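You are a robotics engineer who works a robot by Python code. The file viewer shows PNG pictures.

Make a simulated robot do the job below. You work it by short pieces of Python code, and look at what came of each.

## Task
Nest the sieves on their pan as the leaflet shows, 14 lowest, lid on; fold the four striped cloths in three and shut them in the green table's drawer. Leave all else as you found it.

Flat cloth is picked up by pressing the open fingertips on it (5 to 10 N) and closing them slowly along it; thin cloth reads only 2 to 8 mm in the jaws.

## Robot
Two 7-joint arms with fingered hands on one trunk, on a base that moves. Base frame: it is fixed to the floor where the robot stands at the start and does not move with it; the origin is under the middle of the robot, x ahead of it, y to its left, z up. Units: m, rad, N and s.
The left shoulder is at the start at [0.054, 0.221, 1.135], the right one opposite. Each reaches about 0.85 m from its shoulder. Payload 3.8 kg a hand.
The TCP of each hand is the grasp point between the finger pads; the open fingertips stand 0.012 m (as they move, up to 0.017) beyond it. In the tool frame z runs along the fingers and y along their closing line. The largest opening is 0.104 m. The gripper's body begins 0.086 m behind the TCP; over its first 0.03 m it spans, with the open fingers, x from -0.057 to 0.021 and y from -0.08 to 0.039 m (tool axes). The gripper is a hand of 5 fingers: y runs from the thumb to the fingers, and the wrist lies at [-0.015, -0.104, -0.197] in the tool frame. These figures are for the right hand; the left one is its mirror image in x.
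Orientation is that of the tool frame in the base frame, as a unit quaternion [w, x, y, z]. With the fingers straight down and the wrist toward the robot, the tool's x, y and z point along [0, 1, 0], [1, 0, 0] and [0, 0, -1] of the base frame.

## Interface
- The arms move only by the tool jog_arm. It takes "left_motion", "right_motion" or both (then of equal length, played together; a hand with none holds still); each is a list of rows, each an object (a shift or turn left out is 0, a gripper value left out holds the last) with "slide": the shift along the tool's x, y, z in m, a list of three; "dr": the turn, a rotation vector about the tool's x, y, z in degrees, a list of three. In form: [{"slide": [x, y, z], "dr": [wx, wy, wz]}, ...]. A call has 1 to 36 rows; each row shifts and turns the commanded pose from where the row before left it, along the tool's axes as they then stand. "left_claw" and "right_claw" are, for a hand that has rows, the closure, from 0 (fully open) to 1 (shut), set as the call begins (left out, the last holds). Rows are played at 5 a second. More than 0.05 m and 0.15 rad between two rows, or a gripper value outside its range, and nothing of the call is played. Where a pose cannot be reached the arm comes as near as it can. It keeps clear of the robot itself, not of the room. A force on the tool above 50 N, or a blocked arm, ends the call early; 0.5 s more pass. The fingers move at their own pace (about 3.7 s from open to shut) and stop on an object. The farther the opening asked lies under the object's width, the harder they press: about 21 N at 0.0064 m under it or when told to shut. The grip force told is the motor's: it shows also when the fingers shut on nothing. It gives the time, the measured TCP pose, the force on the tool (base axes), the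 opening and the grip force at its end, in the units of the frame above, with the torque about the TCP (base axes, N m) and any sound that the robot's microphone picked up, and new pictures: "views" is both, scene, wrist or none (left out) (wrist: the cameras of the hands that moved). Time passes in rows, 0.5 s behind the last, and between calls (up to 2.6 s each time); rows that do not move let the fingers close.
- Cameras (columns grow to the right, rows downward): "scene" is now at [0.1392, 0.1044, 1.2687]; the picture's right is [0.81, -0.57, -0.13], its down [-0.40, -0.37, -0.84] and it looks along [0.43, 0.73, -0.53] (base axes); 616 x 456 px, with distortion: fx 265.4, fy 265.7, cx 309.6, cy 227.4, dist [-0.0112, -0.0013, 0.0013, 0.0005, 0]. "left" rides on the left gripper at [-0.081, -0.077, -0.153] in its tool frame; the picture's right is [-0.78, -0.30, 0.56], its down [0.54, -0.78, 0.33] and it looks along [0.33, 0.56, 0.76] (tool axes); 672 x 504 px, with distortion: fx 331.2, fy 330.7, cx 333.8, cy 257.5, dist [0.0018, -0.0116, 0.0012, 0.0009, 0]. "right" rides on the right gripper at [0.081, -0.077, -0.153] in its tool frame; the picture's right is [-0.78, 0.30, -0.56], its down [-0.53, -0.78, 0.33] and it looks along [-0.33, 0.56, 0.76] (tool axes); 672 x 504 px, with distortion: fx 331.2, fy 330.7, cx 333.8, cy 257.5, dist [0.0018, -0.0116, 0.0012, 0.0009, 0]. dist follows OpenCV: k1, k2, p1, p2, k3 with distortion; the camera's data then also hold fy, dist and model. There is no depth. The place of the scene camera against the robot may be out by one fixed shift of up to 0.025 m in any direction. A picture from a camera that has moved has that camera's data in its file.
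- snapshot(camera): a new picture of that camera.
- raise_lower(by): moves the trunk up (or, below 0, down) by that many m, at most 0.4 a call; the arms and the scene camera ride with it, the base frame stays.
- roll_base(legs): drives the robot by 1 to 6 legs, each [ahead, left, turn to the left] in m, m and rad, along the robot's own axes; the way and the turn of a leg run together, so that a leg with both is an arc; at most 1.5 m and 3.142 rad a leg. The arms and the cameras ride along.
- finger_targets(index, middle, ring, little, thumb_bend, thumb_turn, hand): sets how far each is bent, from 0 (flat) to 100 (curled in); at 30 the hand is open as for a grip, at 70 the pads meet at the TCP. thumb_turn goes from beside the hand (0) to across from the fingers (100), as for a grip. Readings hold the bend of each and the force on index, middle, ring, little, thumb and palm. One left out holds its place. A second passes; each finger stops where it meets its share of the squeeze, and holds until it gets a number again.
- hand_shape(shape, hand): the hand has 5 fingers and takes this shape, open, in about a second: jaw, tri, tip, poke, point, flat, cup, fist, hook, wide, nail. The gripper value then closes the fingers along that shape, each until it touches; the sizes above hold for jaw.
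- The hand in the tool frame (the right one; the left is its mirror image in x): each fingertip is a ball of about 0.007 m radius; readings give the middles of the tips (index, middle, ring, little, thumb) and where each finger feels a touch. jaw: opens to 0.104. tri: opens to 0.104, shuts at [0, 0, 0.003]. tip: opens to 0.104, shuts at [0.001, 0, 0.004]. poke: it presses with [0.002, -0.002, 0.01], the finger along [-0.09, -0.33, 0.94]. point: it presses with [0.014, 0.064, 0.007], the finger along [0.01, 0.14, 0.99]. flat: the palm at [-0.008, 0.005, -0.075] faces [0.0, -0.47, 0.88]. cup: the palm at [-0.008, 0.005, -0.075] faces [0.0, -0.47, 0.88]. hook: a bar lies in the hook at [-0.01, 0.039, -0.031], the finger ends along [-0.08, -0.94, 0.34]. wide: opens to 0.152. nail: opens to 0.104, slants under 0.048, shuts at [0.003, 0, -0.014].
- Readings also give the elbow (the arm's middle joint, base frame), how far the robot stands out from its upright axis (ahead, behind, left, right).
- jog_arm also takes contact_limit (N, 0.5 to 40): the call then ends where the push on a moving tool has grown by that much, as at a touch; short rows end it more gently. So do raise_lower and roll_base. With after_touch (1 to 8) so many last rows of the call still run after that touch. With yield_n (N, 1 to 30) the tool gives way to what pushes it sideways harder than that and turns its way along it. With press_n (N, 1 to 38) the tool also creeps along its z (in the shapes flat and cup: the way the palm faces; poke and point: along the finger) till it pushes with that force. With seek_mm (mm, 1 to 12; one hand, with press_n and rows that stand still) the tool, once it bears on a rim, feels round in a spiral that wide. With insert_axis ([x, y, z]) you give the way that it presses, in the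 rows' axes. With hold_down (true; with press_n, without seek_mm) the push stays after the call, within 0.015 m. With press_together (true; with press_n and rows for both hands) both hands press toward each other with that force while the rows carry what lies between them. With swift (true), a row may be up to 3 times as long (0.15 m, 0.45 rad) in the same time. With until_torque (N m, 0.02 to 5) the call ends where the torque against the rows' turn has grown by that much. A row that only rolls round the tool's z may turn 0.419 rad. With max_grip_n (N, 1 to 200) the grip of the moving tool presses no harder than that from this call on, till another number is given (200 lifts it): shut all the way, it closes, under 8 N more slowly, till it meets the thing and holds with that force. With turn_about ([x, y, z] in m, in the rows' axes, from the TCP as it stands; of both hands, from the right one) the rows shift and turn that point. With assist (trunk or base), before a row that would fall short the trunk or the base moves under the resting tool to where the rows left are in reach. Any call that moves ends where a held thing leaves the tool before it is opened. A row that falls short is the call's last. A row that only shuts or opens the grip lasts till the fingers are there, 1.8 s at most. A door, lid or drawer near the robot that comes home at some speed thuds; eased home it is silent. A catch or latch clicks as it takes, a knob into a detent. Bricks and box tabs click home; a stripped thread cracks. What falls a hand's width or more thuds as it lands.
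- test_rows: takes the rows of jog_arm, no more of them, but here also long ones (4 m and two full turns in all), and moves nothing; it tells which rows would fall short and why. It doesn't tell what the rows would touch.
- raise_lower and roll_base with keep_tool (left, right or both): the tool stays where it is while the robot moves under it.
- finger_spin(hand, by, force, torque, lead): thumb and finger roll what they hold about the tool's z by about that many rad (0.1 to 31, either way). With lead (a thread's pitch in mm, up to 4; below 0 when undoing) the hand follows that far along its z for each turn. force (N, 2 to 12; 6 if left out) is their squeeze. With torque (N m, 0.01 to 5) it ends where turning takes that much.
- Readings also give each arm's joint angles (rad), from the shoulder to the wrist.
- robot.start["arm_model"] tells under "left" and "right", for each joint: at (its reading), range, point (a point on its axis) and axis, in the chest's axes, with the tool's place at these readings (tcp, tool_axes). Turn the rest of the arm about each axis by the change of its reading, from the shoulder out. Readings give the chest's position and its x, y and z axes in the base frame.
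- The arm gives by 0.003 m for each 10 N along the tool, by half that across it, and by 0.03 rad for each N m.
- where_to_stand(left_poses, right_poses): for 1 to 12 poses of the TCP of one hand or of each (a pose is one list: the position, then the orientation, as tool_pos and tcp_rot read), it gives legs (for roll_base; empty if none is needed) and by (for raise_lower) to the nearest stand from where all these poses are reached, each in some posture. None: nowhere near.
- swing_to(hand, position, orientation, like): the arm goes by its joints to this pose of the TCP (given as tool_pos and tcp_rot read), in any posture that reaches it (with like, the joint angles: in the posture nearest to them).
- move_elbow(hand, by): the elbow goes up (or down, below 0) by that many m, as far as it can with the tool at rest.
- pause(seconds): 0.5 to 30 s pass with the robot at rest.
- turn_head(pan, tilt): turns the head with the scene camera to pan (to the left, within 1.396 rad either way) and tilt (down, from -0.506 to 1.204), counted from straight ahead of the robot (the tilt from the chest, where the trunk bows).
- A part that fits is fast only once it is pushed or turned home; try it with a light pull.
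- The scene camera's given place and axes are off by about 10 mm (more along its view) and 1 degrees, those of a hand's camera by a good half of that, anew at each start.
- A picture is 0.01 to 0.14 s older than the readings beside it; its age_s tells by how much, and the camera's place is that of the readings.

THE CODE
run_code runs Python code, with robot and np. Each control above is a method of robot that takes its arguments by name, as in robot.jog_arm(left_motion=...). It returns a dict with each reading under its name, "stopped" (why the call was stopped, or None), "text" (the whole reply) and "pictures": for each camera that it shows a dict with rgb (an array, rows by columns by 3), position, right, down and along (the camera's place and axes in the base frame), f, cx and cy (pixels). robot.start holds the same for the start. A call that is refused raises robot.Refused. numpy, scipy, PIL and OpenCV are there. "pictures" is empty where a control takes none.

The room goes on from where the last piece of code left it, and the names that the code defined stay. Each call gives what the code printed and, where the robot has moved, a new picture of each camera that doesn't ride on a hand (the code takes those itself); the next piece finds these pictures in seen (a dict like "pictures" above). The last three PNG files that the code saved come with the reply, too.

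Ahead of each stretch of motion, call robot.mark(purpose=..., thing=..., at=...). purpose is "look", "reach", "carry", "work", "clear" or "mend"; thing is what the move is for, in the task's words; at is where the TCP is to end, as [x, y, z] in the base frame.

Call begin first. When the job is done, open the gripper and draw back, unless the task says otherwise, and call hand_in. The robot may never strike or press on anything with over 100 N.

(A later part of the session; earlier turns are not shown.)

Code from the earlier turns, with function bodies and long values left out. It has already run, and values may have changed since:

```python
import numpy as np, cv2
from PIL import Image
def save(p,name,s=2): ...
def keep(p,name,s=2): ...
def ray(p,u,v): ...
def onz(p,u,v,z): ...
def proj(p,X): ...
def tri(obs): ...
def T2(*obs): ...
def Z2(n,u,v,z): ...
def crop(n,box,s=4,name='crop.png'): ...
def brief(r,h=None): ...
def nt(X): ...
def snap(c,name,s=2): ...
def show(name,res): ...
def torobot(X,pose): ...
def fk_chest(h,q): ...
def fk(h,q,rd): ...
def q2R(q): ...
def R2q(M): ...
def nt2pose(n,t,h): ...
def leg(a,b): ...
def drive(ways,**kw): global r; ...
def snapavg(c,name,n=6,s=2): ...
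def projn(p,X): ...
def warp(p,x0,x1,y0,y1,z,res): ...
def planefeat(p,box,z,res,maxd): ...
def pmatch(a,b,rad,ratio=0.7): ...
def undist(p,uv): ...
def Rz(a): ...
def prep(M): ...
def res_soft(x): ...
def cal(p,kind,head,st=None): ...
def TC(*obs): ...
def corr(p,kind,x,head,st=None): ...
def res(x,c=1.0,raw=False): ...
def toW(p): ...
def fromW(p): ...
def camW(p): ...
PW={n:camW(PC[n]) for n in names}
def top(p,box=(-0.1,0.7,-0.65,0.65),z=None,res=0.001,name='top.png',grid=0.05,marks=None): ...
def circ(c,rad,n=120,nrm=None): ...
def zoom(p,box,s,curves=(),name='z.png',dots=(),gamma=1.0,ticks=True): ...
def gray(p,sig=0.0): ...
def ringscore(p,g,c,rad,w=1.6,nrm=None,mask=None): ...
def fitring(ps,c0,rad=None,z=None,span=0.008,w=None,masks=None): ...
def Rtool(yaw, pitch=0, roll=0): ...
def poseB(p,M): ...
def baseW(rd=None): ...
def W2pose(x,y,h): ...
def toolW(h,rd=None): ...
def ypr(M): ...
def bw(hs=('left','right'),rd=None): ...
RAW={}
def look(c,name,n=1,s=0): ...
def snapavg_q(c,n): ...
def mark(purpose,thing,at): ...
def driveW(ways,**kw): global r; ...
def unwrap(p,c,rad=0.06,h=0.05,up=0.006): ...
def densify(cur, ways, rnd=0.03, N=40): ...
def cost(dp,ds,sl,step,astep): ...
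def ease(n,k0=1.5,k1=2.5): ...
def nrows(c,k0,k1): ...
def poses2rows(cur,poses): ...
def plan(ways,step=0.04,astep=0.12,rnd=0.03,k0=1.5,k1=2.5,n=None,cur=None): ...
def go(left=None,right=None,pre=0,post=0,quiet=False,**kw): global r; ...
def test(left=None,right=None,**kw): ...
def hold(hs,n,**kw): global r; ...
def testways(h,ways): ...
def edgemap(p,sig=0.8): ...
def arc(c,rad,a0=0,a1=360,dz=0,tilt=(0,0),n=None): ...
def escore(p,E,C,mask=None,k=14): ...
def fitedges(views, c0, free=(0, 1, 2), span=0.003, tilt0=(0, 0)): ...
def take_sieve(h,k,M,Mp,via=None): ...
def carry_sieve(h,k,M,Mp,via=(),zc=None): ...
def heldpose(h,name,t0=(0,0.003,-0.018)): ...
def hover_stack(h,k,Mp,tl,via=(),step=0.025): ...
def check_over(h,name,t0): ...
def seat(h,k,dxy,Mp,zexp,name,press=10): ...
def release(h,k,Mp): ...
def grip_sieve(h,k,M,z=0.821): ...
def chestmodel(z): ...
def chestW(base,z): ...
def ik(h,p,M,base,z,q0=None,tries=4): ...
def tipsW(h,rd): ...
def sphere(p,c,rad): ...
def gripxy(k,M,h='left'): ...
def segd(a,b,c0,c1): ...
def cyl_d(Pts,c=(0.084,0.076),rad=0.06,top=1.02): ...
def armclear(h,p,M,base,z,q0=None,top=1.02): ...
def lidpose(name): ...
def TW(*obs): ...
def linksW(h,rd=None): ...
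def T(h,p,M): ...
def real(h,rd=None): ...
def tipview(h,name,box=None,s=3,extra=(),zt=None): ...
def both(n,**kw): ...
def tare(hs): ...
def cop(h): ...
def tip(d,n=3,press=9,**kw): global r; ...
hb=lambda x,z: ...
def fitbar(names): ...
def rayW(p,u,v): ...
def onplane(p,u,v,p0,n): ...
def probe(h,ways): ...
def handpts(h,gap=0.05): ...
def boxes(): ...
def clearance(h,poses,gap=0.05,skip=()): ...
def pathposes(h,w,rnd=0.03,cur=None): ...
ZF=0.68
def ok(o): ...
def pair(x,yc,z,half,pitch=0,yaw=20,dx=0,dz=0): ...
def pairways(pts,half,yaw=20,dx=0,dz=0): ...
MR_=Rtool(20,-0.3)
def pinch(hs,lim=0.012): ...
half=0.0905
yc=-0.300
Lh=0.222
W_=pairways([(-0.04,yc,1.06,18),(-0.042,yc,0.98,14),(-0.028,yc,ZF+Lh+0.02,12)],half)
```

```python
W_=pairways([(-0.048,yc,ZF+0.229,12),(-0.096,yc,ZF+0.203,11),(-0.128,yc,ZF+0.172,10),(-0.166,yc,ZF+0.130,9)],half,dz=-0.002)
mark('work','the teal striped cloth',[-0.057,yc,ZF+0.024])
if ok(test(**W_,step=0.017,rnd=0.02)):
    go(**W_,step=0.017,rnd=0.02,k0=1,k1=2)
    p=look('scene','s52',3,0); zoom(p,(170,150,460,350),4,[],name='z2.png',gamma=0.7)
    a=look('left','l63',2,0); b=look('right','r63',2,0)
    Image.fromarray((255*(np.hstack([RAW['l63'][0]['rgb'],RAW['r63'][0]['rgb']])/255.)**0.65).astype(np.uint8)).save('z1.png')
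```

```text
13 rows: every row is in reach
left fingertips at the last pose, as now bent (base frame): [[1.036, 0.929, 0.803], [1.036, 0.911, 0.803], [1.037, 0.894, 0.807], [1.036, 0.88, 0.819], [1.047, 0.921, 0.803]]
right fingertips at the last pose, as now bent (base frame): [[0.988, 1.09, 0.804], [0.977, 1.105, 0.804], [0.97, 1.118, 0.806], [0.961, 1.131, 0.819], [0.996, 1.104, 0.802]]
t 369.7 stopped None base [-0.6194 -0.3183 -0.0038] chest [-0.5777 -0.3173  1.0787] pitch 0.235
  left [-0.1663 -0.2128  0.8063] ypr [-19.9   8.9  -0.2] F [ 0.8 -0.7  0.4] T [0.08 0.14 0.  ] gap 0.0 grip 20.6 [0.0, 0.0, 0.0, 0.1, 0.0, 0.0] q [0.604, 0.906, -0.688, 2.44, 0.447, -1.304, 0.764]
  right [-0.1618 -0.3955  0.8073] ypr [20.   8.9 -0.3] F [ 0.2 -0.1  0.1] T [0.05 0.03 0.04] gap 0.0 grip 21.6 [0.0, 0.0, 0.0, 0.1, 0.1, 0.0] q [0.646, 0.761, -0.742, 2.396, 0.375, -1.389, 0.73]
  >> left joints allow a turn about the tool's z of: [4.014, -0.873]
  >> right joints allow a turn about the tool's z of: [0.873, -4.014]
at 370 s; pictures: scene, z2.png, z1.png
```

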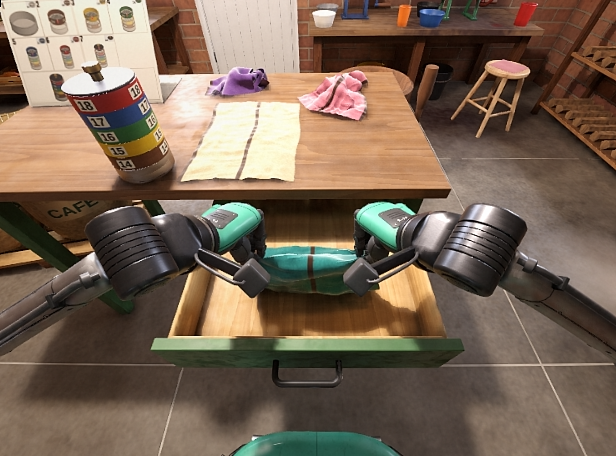

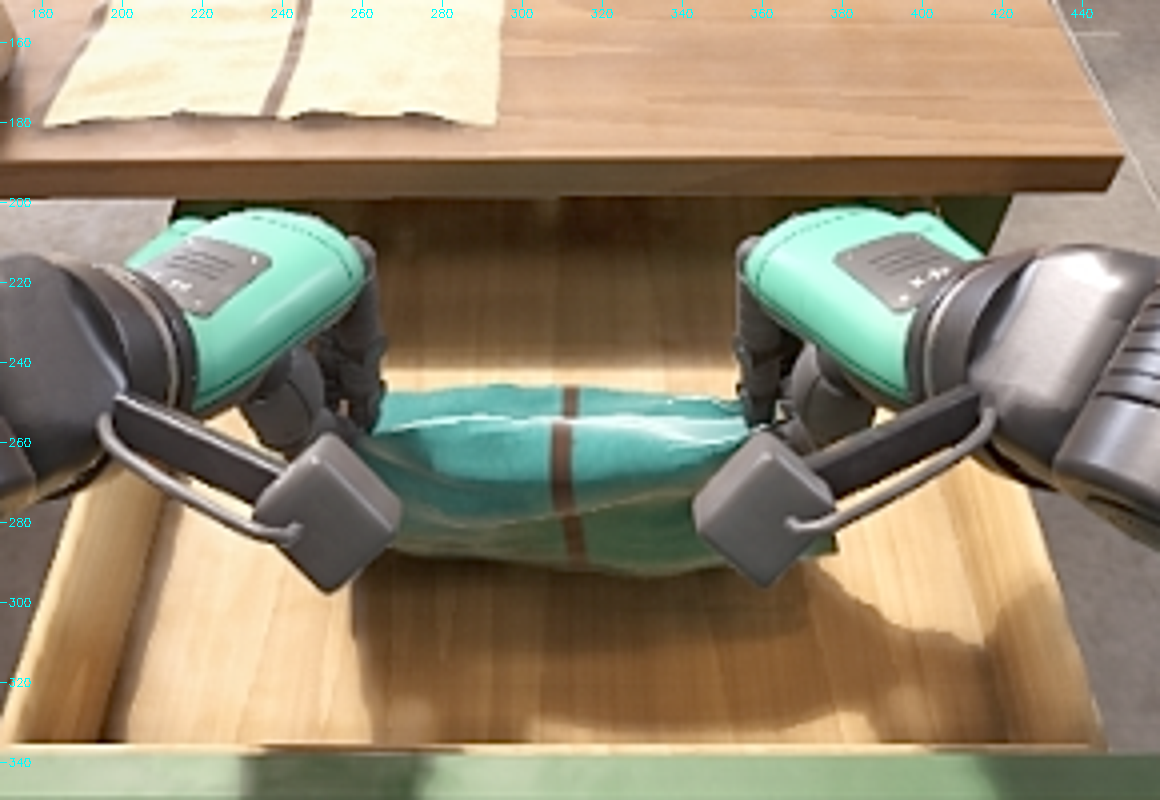

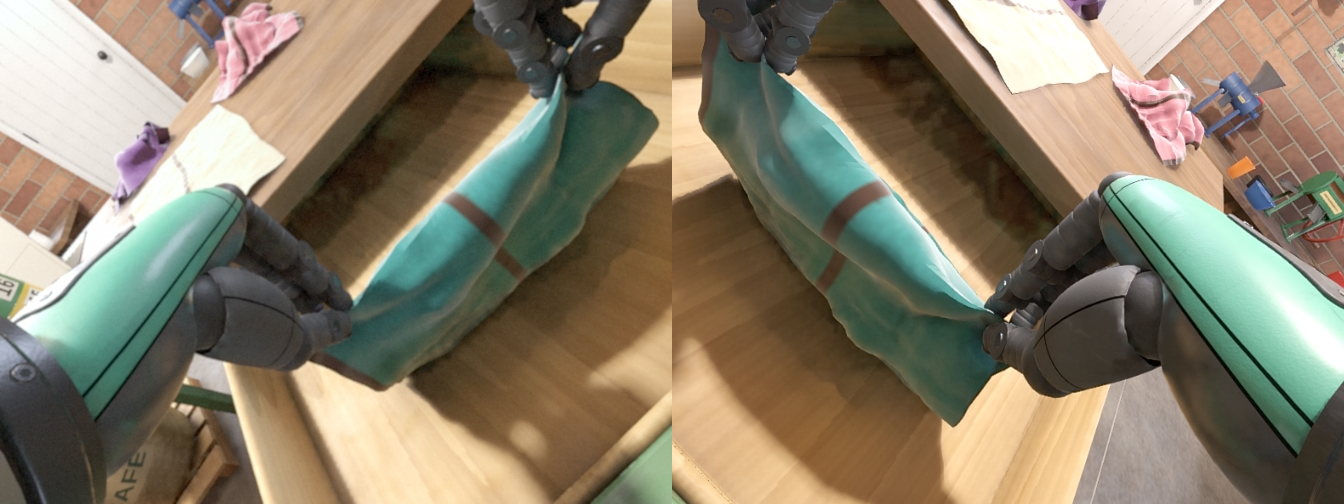

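```python
p=PW['s52']; E=[onz(p,*uv,ZF+0.004) for uv in [(268,248),(312,246),(350,249.5)]]; print(np.round(E,4))
xe=float(np.mean([e[0] for e in E]))
W_=pairways([(-0.183,yc,ZF+0.124,5),(-0.135,yc,ZF+0.099,8),(-0.102,yc,ZF+0.070,10),(xe-0.004,yc,ZF+0.024,11)],half)
cl=[clearance(h,pathposes(h,W_[h],0.006),gap=0.03) for h in W_]; print(cl)
if ok(test(**W_,step=0.015,rnd=0.006)) and min(c['top'][0] for c in cl)>0.004:
    go(**W_,step=0.015,rnd=0.006,k0=1.5,k1=2)
    p=look('scene','s53',3,0); zoom(p,(170,150,460,350),4,[],name='z2.png',gamma=0.7)
    a=look('left','l64',2,0); b=look('right','r64',2,0)
    Image.fromarray((255*(np.hstack([RAW['l64'][0]['rgb'],RAW['r64'][0]['rgb']])/255.)**0.65).astype(np.uint8)).save('z1.png')
```

```text
[[-0.0679 -0.2043  0.684 ]
 [-0.0626 -0.3055  0.684 ]
 [-0.0727 -0.3922  0.684 ]]
[{'top': (0.024, 68, 6), 'front': (0.073, 17, 3), 'lw': (0.058, 70, 11), 'rw': (0.238, 70, 13), 'stack': np.float64(0.207)}, {'top': (0.017, 69, 6), 'front': (0.08, 18, 3), 'lw': (0.249, 70, 13), 'rw': (0.052, 70, 11), 'stack': np.float64(0.396)}]
13 rows: every row is in reach
left fingertips at the last pose, as now bent (base frame): [[0.944, 0.903, 0.696], [0.944, 0.885, 0.696], [0.945, 0.868, 0.699], [0.945, 0.854, 0.712], [0.955, 0.895, 0.695]]
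right fingertips at the last pose, as now bent (base frame): [[0.897, 1.063, 0.7], [0.886, 1.077, 0.7], [0.879, 1.091, 0.702], [0.87, 1.104, 0.716], [0.905, 1.076, 0.698]]
t 373.6 stopped None base [-0.6194 -0.3183 -0.0038] chest [-0.5777 -0.3172  1.0788] pitch 0.235
  left [-0.0709 -0.2121  0.6988] ypr [-20.4  11.1   0.4] F [ 0.8 -0.4  0.3] T [ 0.03  0.15 -0.02] gap 0.0 grip 21.1 [0.1, 0.0, 0.0, 0.0, 0.0, 0.0] q [0.628, 0.733, -0.805, 1.955, 0.325, -0.942, 0.63]
  right [-0.0674 -0.3936  0.7032] ypr [20.4 10.9  0.2] F [-0.1 -0.5  0.2] T [ 0.09 -0.04  0.05] gap 0.0 grip 20.6 [0.0, 0.0, 0.0, 0.1, 0.0, 0.0] q [0.648, 0.625, -0.808, 1.922, 0.291, -1.0, 0.606]
  >> left joints allow a turn about the tool's z of: [3.665, -2.094]
  >> right joints allow a turn about the tool's z of: [2.094, -3.491]
at 374 s; pictures: scene, z2.png, z1.png
```

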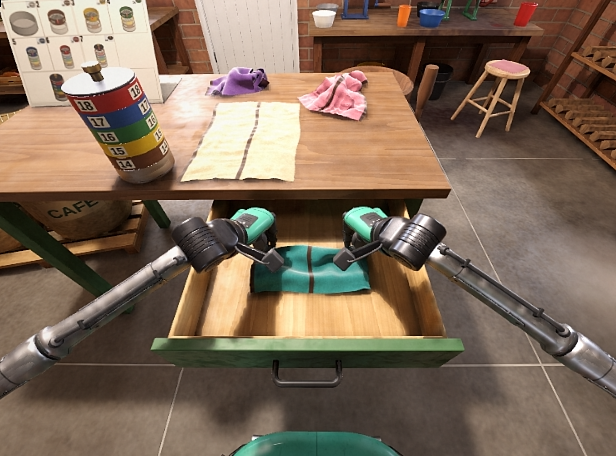

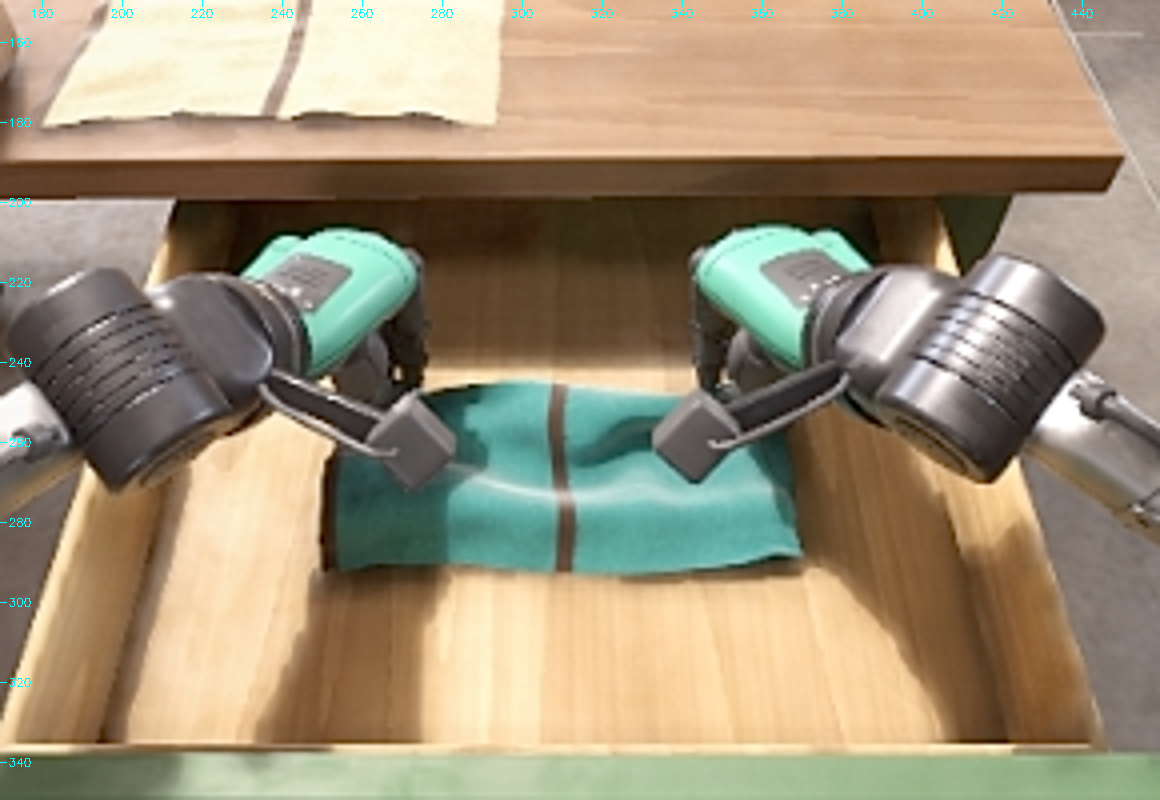

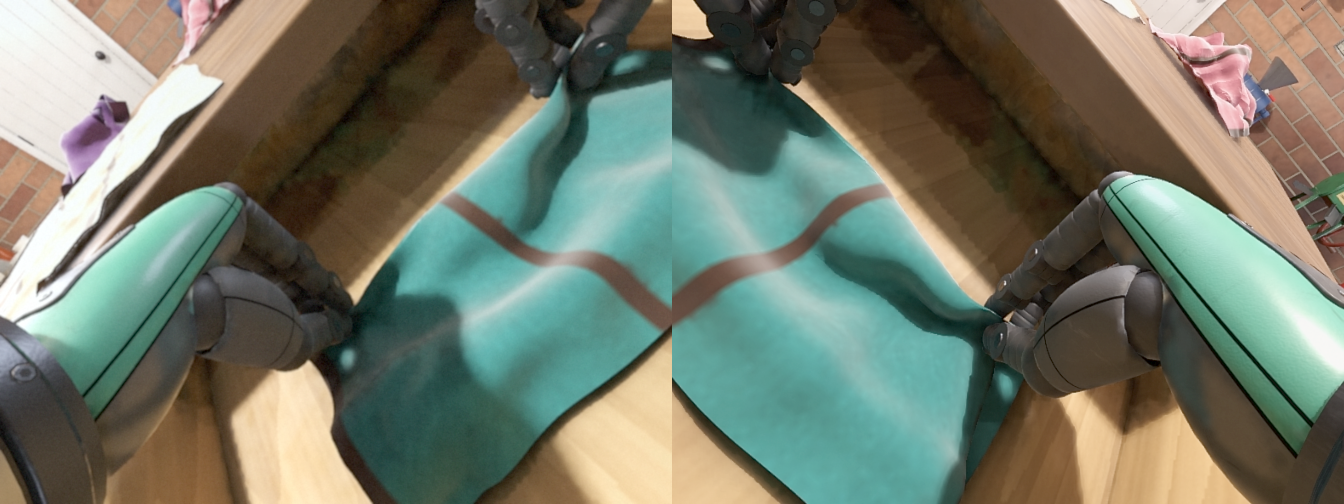

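```python
def release(dx,wl,wr,claw=0.58):
    pl,Ml=toolW('left'); pr_,Mr=toolW('right')
    go(left=[(pl+[dx,0,0.002],Ml)],right=[(pr_+[dx,0,0.002],Mr)],n=4,left_claw=0.78,right_claw=0.78,quiet=True)
    wl=[(pl+[dx-0.002,0,0.05],Ml)]+wl; wr=[(pr_+[dx-0.002,0,0.05],Mr)]+wr
    cl=[clearance(h,pathposes(h,w),gap=0.044) for h,w in (('left',wl),('right',wr))]; print(cl)
    if ok(test(left=wl,right=wr)) and min(c['top'][0] for c in cl)>0.003:
        go(left=wl,right=wr,left_claw=claw,right_claw=claw,k0=2.5); return True
mark('clear','the teal striped cloth',[-0.08,yc,0.86])
if release(0.006,[T('left',[-0.085,-0.205,0.85],Rtool(-20,8)),T('left',[-0.10,-0.14,0.90],Rtool(-20,0))],[T('right',[-0.085,-0.39,0.85],Rtool(20,8)),T('right',[-0.02,-0.35,0.885],Rtool(20,0))]):
    p=look('scene','s54',4,2)
    a=top(p,box=(-0.32,0.0,-0.55,-0.05),z=ZF+0.01,res=0.0006,name='z1.png')
    look('left','l65',2,0); look('right','r65',2,0)
    Image.fromarray((255*(np.hstack([RAW['l65'][0]['rgb'],RAW['r65'][0]['rgb']])/255.)**0.65).astype(np.uint8)).save('z2.png')
```

```text
[{'top': (0.007, 9, 6), 'front': (0.087, 0, 13), 'lw': (0.059, 0, 11), 'rw': (0.239, 0, 13), 'stack': np.float64(0.16)}, {'top': (0.003, 9, 6), 'front': (0.093, 0, 13), 'lw': (0.25, 0, 13), 'rw': (0.054, 0, 11), 'stack': np.float64(0.344)}]
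8 rows: every row is in reach
left fingertips at the last pose, as now bent (base frame): [[0.977, 0.845, 0.89], [0.977, 0.828, 0.889], [0.975, 0.811, 0.893], [0.971, 0.797, 0.905], [1.015, 0.836, 0.89]]
right fingertips at the last pose, as now bent (base frame): [[0.845, 1.002, 0.88], [0.834, 1.016, 0.88], [0.824, 1.029, 0.883], [0.814, 1.041, 0.896], [0.872, 1.029, 0.881]]
at 375 s; pictures: scene
```

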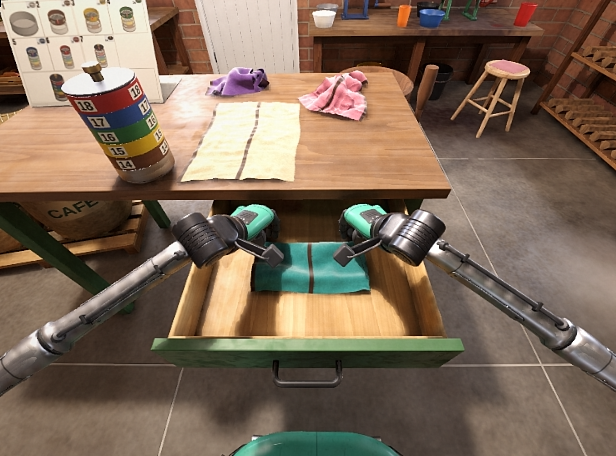

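```python
pl,Ml=toolW('left'); pr_,Mr=toolW('right')
wl=[(pl+[-0.004,0,0.02],Ml),(pl+[-0.025,0,0.06],Ml),T('left',[-0.095,-0.205,0.85],Rtool(-20,8)),T('left',[-0.10,-0.14,0.90],Rtool(-20,0))]
wr=[(pr_+[-0.004,0,0.02],Mr),(pr_+[-0.025,0,0.06],Mr),T('right',[-0.095,-0.39,0.85],Rtool(20,8)),T('right',[-0.02,-0.35,0.885],Rtool(20,0))]
cl=[clearance(h,pathposes(h,w),gap=0.044) for h,w in (('left',wl),('right',wr))]; print(cl)
if ok(test(left=wl,right=wr)) and min(c['top'][0] for c in cl)>0.008:
    go(left=wl,right=wr,left_claw=0.58,right_claw=0.58,k0=2.5)
    p=look('scene','s54',4,2)
    a=top(p,box=(-0.32,0.0,-0.55,-0.05),z=ZF+0.01,res=0.0006,name='z1.png')
    look('left','l65',2,0); look('right','r65',2,0)
    Image.fromarray((255*(np.hstack([RAW['l65'][0]['rgb'],RAW['r65'][0]['rgb']])/255.)**0.65).astype(np.uint8)).save('z2.png')
```

```text
[{'top': (0.01, 11, 6), 'front': (0.087, 0, 13), 'lw': (0.059, 0, 11), 'rw': (0.239, 0, 13), 'stack': np.float64(0.158)}, {'top': (0.006, 11, 6), 'front': (0.093, 0, 13), 'lw': (0.25, 0, 13), 'rw': (0.054, 0, 11), 'stack': np.float64(0.342)}]
8 rows: every row is in reach
left fingertips at the last pose, as now bent (base frame): [[0.977, 0.845, 0.889], [0.977, 0.828, 0.889], [0.975, 0.811, 0.893], [0.972, 0.797, 0.905], [1.015, 0.836, 0.89]]
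right fingertips at the last pose, as now bent (base frame): [[0.844, 1.002, 0.88], [0.834, 1.016, 0.88], [0.824, 1.03, 0.883], [0.814, 1.041, 0.896], [0.872, 1.029, 0.881]]
at 375 s; pictures: scene
```

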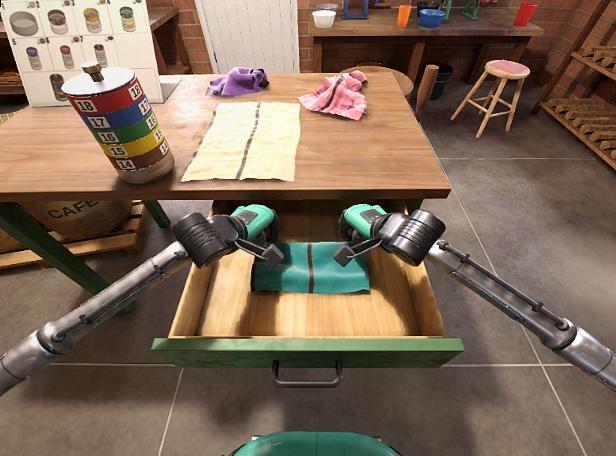

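```python
wl=[(pl+[-0.004,0,0.016],Ml),(pl+[-0.03,0,0.05],Ml),T('left',[-0.10,-0.205,0.85],Rtool(-20,8)),T('left',[-0.10,-0.14,0.90],Rtool(-20,0))]
wr=[(pr_+[-0.004,0,0.016],Mr),(pr_+[-0.03,0,0.05],Mr),T('right',[-0.10,-0.39,0.85],Rtool(20,8)),T('right',[-0.02,-0.35,0.885],Rtool(20,0))]
cl=[clearance(h,pathposes(h,w),gap=0.024) for h,w in (('left',wl),('right',wr))]; print(cl)
if ok(test(left=wl,right=wr)) and min(c['top'][0] for c in cl)>0.008:
    go(left=wl,right=wr,k0=2.5)
    p=look('scene','s54',4,2)
    a=top(p,box=(-0.32,0.0,-0.55,-0.05),z=ZF+0.01,res=0.0006,name='z1.png')
    look('left','l65',2,0); look('right','r65',2,0)
    Image.fromarray((255*(np.hstack([RAW['l65'][0]['rgb'],RAW['r65'][0]['rgb']])/255.)**0.65).astype(np.uint8)).save('z2.png')
```

```text
[{'top': (0.013, 12, 6), 'front': (0.087, 0, 13), 'lw': (0.059, 0, 11), 'rw': (0.239, 0, 13), 'stack': np.float64(0.159)}, {'top': (0.009, 10, 6), 'front': (0.093, 0, 13), 'lw': (0.25, 0, 13), 'rw': (0.054, 0, 11), 'stack': np.float64(0.343)}]
8 rows: every row is in reach
left fingertips at the last pose, as now bent (base frame): [[0.977, 0.845, 0.89], [0.977, 0.828, 0.889], [0.975, 0.811, 0.893], [0.972, 0.797, 0.905], [1.015, 0.836, 0.89]]
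right fingertips at the last pose, as now bent (base frame): [[0.845, 1.002, 0.88], [0.834, 1.016, 0.88], [0.824, 1.03, 0.883], [0.814, 1.041, 0.896], [0.872, 1.029, 0.881]]
t 376.9 stopped None base [-0.6194 -0.3183 -0.0038] chest [-0.577  -0.3168  1.0782] pitch 0.236
  left [-0.1015 -0.1427  0.8938] ypr [-19.7  -0.2  -0.3] F [ 0.8 -0.1  0.3] T [ 0.02  0.12 -0.02] gap 0.0228 grip 0.0 [0.0, 0.0, 0.0, 0.0, 0.0, 0.0] q [0.949, 0.902, -0.529, 2.166, 0.96, -1.518, 0.506]
  right [-0.0146 -0.3544  0.8838] ypr [20.   0.1  0.1] F [-0.1  0.   0. ] T [-0.   -0.04 -0.01] gap 0.0231 grip 0.0 [0.0, 0.0, 0.0, 0.0, 0.0, 0.0] q [1.182, 0.351, -0.75, 1.714, 0.634, -1.564, 0.487]
  >> left joints allow a turn about the tool's z of: [3.491, -2.443]
  >> right joints allow a turn about the tool's z of: [2.269, -1.92]
at 377 s; pictures: scene, s54.png, z1.png, z2.png
```

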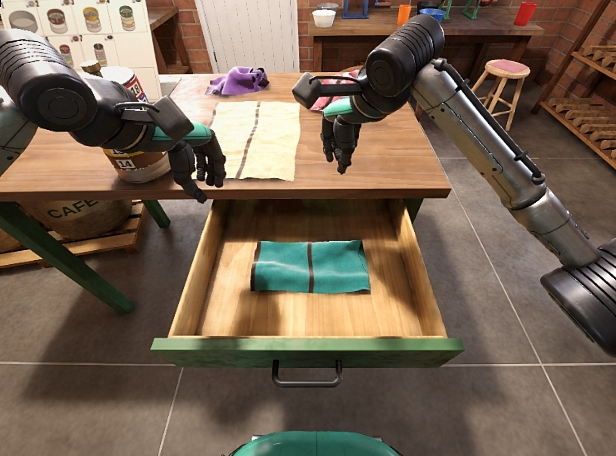

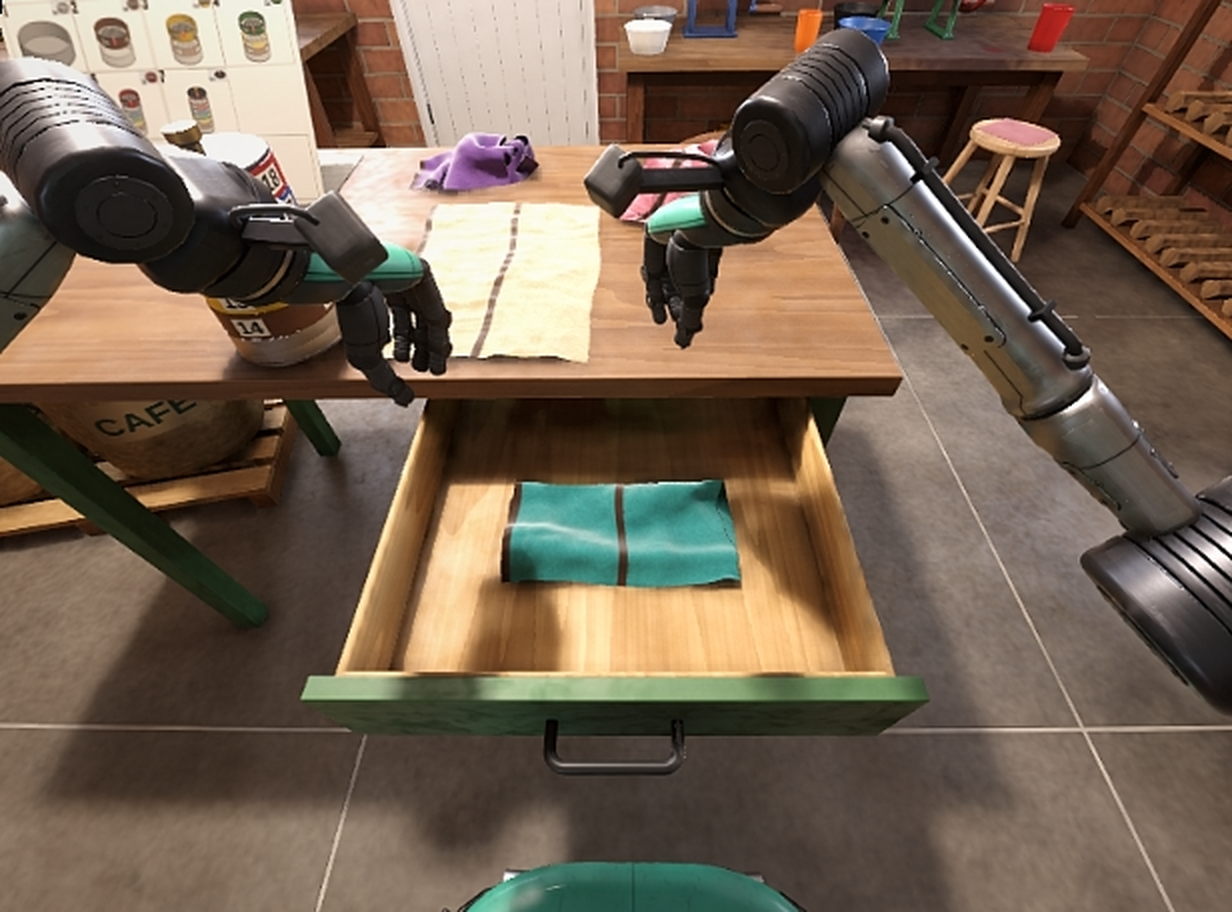

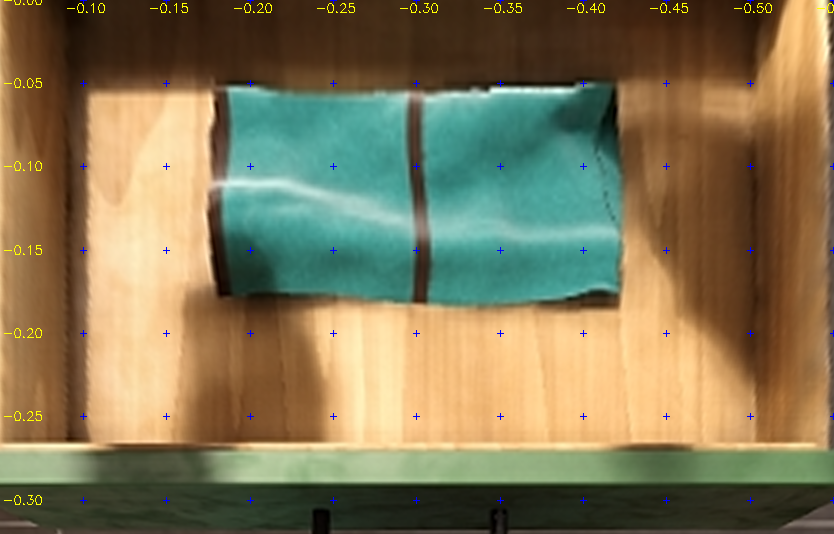

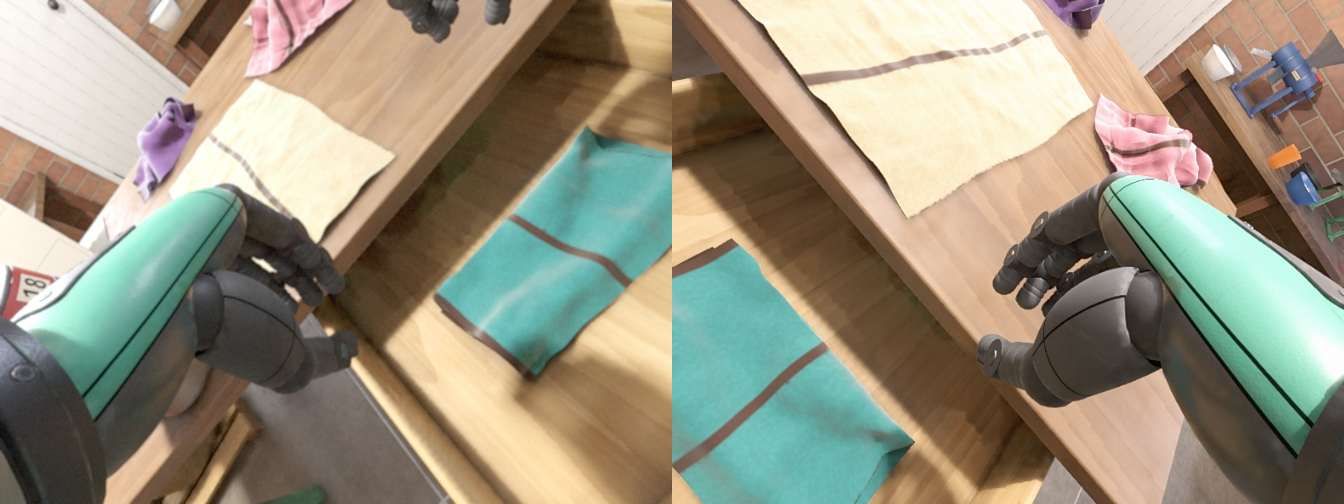

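```python
mark('reach','the cream striped cloth',[0.15,-0.238,0.815])
driveW([(-0.55,-0.30,0)]); bw(['left','right'])
p=look('scene','s55',3,0); q=look('right','r66',2,0)
a=top(p,box=(-0.03,0.43,-0.32,0.03),res=0.0006,name=None,grid=0.02); b=top(q,box=(-0.03,0.43,-0.32,0.03),res=0.0006,name=None,grid=0.02)
Image.fromarray(np.hstack([a,b])).save('top.png')
test(right=[T('right',[0.14,-0.24,0.86],MR_),T('right',[0.15,-0.238,0.821],MR_)])
```

```text
t 378.3 stopped None base [-0.545  -0.2999  0.0042] chest [-0.5094 -0.2991  1.0786] pitch 0.234
  left [-0.0347 -0.1227  0.8949] ypr [-19.4   0.   -0.2] F [ 0.7 -0.4  0. ] T [ 0.05  0.09 -0.01] gap 0.0228 grip 0.1 [0.0, 0.1, 0.1, 0.0, 0.1, 0.0] q [0.949, 0.902, -0.529, 2.168, 0.958, -1.518, 0.508]
  right [ 0.0534 -0.3332  0.885 ] ypr [20.3  0.3  0.2] F [-0.8 -0.2  0. ] T [ 0.04 -0.12  0.  ] gap 0.0231 grip 0.1 [0.0, 0.0, 0.0, 0.0, 0.0, 0.1] q [1.18, 0.351, -0.75, 1.716, 0.632, -1.562, 0.489]
6 rows: every row is in reach
right fingertips at the last pose, as now bent (base frame): [[0.71, 0.849, 0.815], [0.7, 0.863, 0.815], [0.689, 0.876, 0.818], [0.679, 0.887, 0.831], [0.737, 0.876, 0.816]]
at 378 s; pictures: scene, top.png
```

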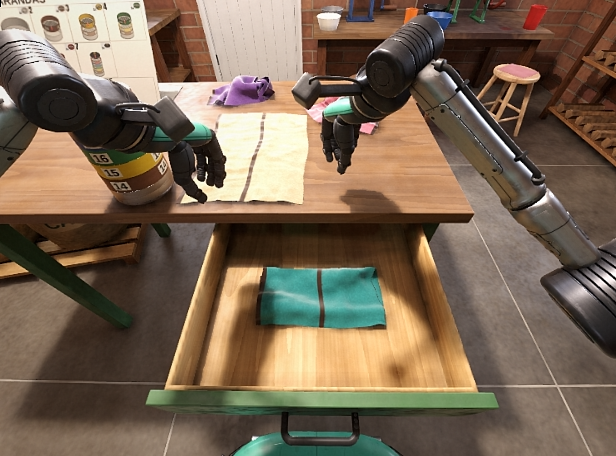

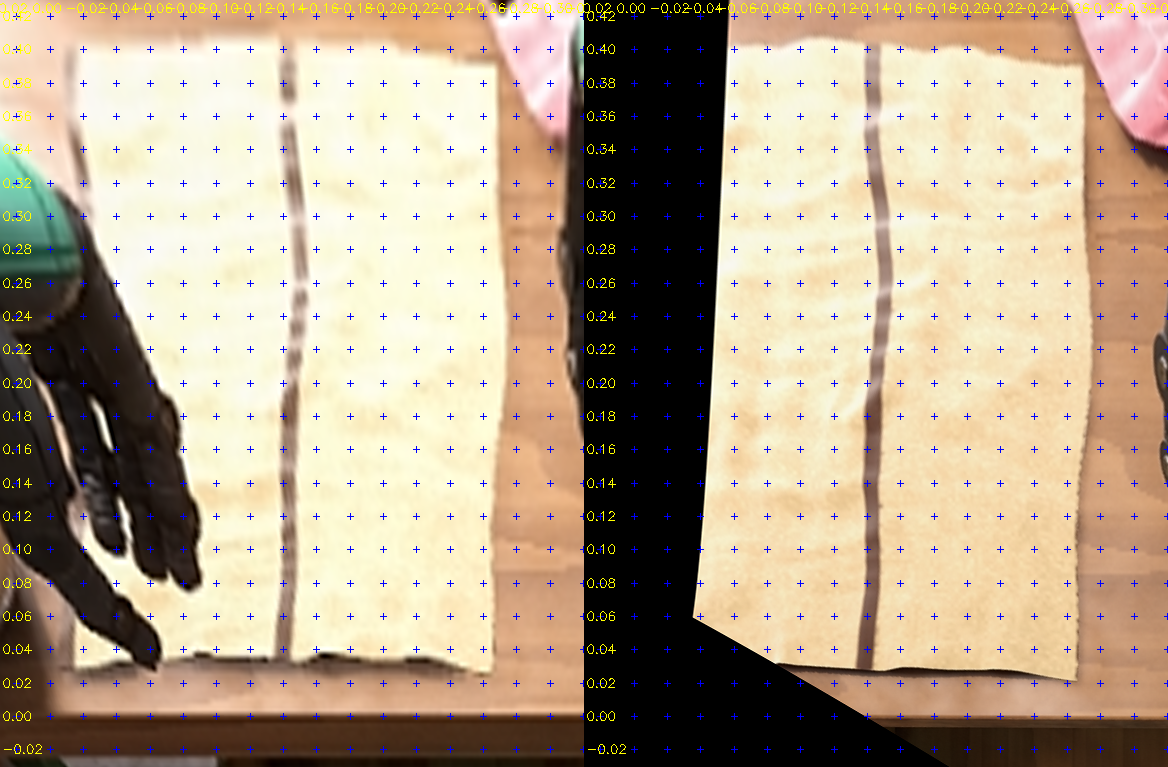

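```python
MR_=Rtool(20,-0.5)
go(right=[T('right',[0.135,-0.242,0.858],MR_),T('right',[0.144,-0.238,0.8205],MR_)],right_claw=0.58,left=[toolW('left')],left_claw=0.58,rnd=0.02,step=0.03)
pinch(['right'])
Image.fromarray(tipview('right','r67')).save('z1.png')
p=look('scene','s56',3,0); top(p,box=(-0.03,0.43,-0.32,0.03),res=0.0006,name='top.png',grid=0.02)
```

```text
t 380.9 stopped None base [-0.5446 -0.2998  0.0042] chest [-0.5073 -0.2985  1.0784] pitch 0.236
  left [-0.0337 -0.123   0.8933] ypr [-19.4  -0.1  -0.2] F [ 0.7 -0.3  0. ] T [ 0.04  0.1  -0.01] gap 0.0428 grip 0.1 [0.1, 0.1, 0.0, 0.0, 0.0, 0.1] q [0.948, 0.901, -0.531, 2.171, 0.956, -1.518, 0.511]
  right [ 0.1502 -0.2417  0.8185] ypr [19.9 -0.6 -0.1] F [0.  0.4 0.2] T [-0.05  0.   -0.01] gap 0.0425 grip 0.0 [0.0, 0.0, 0.0, 0.1, 0.0, 0.1] q [1.353, -0.035, -0.852, 0.958, 0.525, -1.222, 0.38]
  >> left joints allow a turn about the tool's z of: [3.491, -2.443]
  >> right joints allow a turn about the tool's z of: [0.873, -0.698]
t 381.9 stopped None base [-0.5446 -0.2998  0.0042] chest [-0.5088 -0.2986  1.0785] pitch 0.235
  right [ 0.1506 -0.2412  0.8152] ypr [20. -0.  0.] F [-0.  -0.8  9.8] T [ 0.09 -0.18 -0.02] gap 0.0432 grip 0.2 [0.0, 0.1, 0.0, 0.0, 0.0, 0.0] q [1.342, -0.033, -0.853, 0.96, 0.518, -1.203, 0.382]
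  >> left_mean force: [-0.81, 0.25, 0.09]
  >> right_mean force: [-0.32, 0.18, 5.14]
  >> right joints allow a turn about the tool's z of: [0.873, -0.698]
right F [-0.0301 -1.2366  9.6   ] centre of pressure in tool x,y (mm) [ 8.2 23.3] gap 0.0432
right F [-0.5021 -0.6913  8.6   ] centre of pressure in tool x,y (mm) [1.8 3.2] gap 0.0442
t 387.0 stopped None base [-0.5446 -0.2998  0.0042] chest [-0.5084 -0.2985  1.0783] pitch 0.235
  right [ 0.1495 -0.2409  0.8148] ypr [20.   0.3  0. ] F [-0.4 -0.1  8.6] T [-0.09  0.02 -0.02] gap 0.0 grip 20.7 [0.0, 0.0, 0.0, 0.1, 0.1, 0.1] q [1.335, -0.028, -0.853, 0.974, 0.515, -1.206, 0.386]
  >> left_mean force: [-0.94, 0.19, 0.05]
  >> right_mean force: [0.58, 0.39, 9.02]
  >> right joints allow a turn about the tool's z of: [0.873, -0.698]
right [[0.0068, 0.0004, 0.0027], [-0.0126, -0.0004, 0.0043], [-0.0278, -0.0001, 0.0014], [-0.0433, 0.0023, -0.0122], [-0.0003, -0.0137, 0.0041]]
at 387 s; pictures: scene, z1.png, top.png
```

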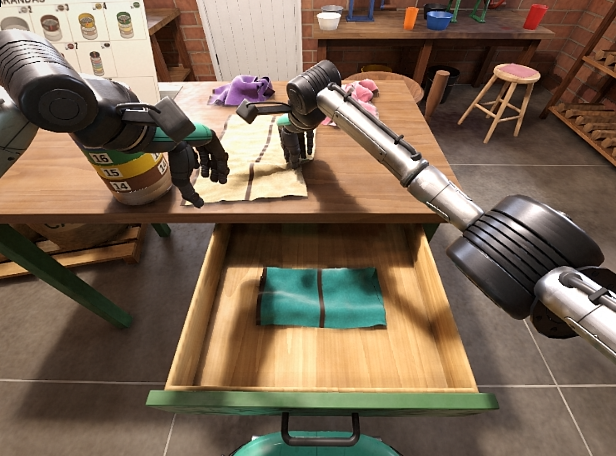

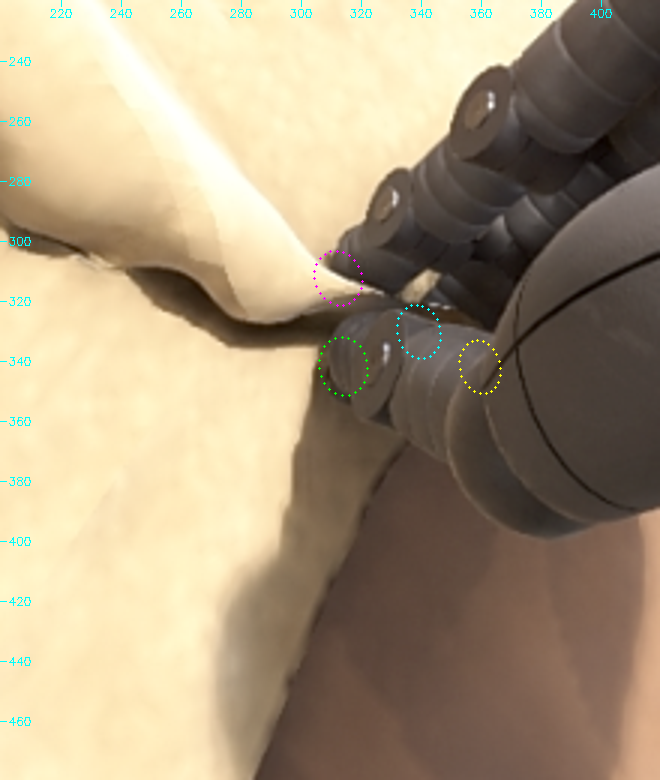

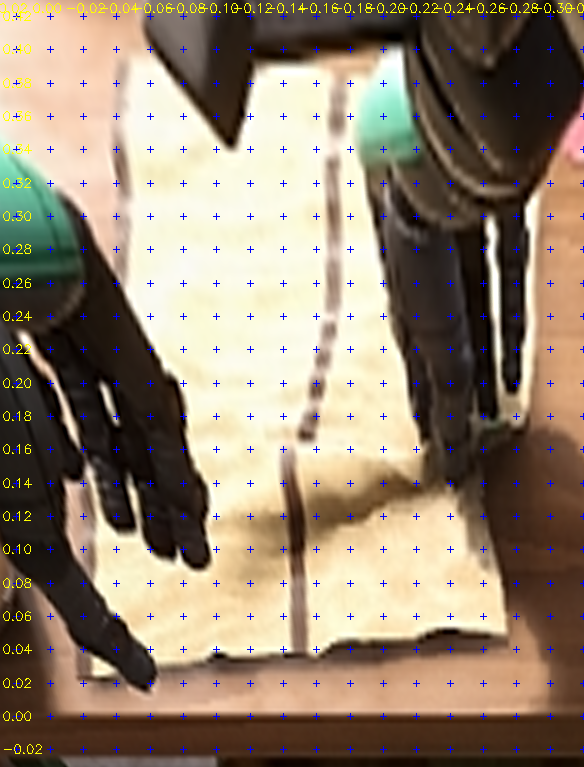

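```python
mark('carry','the cream striped cloth',[0.075,-0.34,0.822])
go(right=[T('right',[0.118,-0.262,0.823],Rtool(20,0)),T('right',[0.076,-0.340,0.822],Rtool(20,0))],step=0.018,k0=2,k1=2)
p=look('scene','s57',3,2); q=look('left','l68',2,0); q2=look('right','r68',2,0)
bx=(-0.08,0.38,-0.42,-0.07)
Image.fromarray(np.hstack([top(u,box=bx,res=0.0007,name=None,grid=0.02) for u in (p,q,q2)])).save('top.png')
```

```text
t 389.2 stopped None base [-0.5446 -0.2998  0.0042] chest [-0.5077 -0.2987  1.0782] pitch 0.236
  right [ 0.0811 -0.3445  0.816 ] ypr [19.9 -0.   0. ] F [-0.1  0.5  0.3] T [-0.03 -0.03 -0.02] gap 0.0 grip 21.1 [0.0, 0.0, 0.1, 0.0, 0.1, 0.0] q [1.089, 0.351, -0.766, 1.592, 0.572, -1.395, 0.421]
  >> right joints allow a turn about the tool's z of: [1.396, -1.571]
at 390 s; pictures: scene, s57.png, top.png
```

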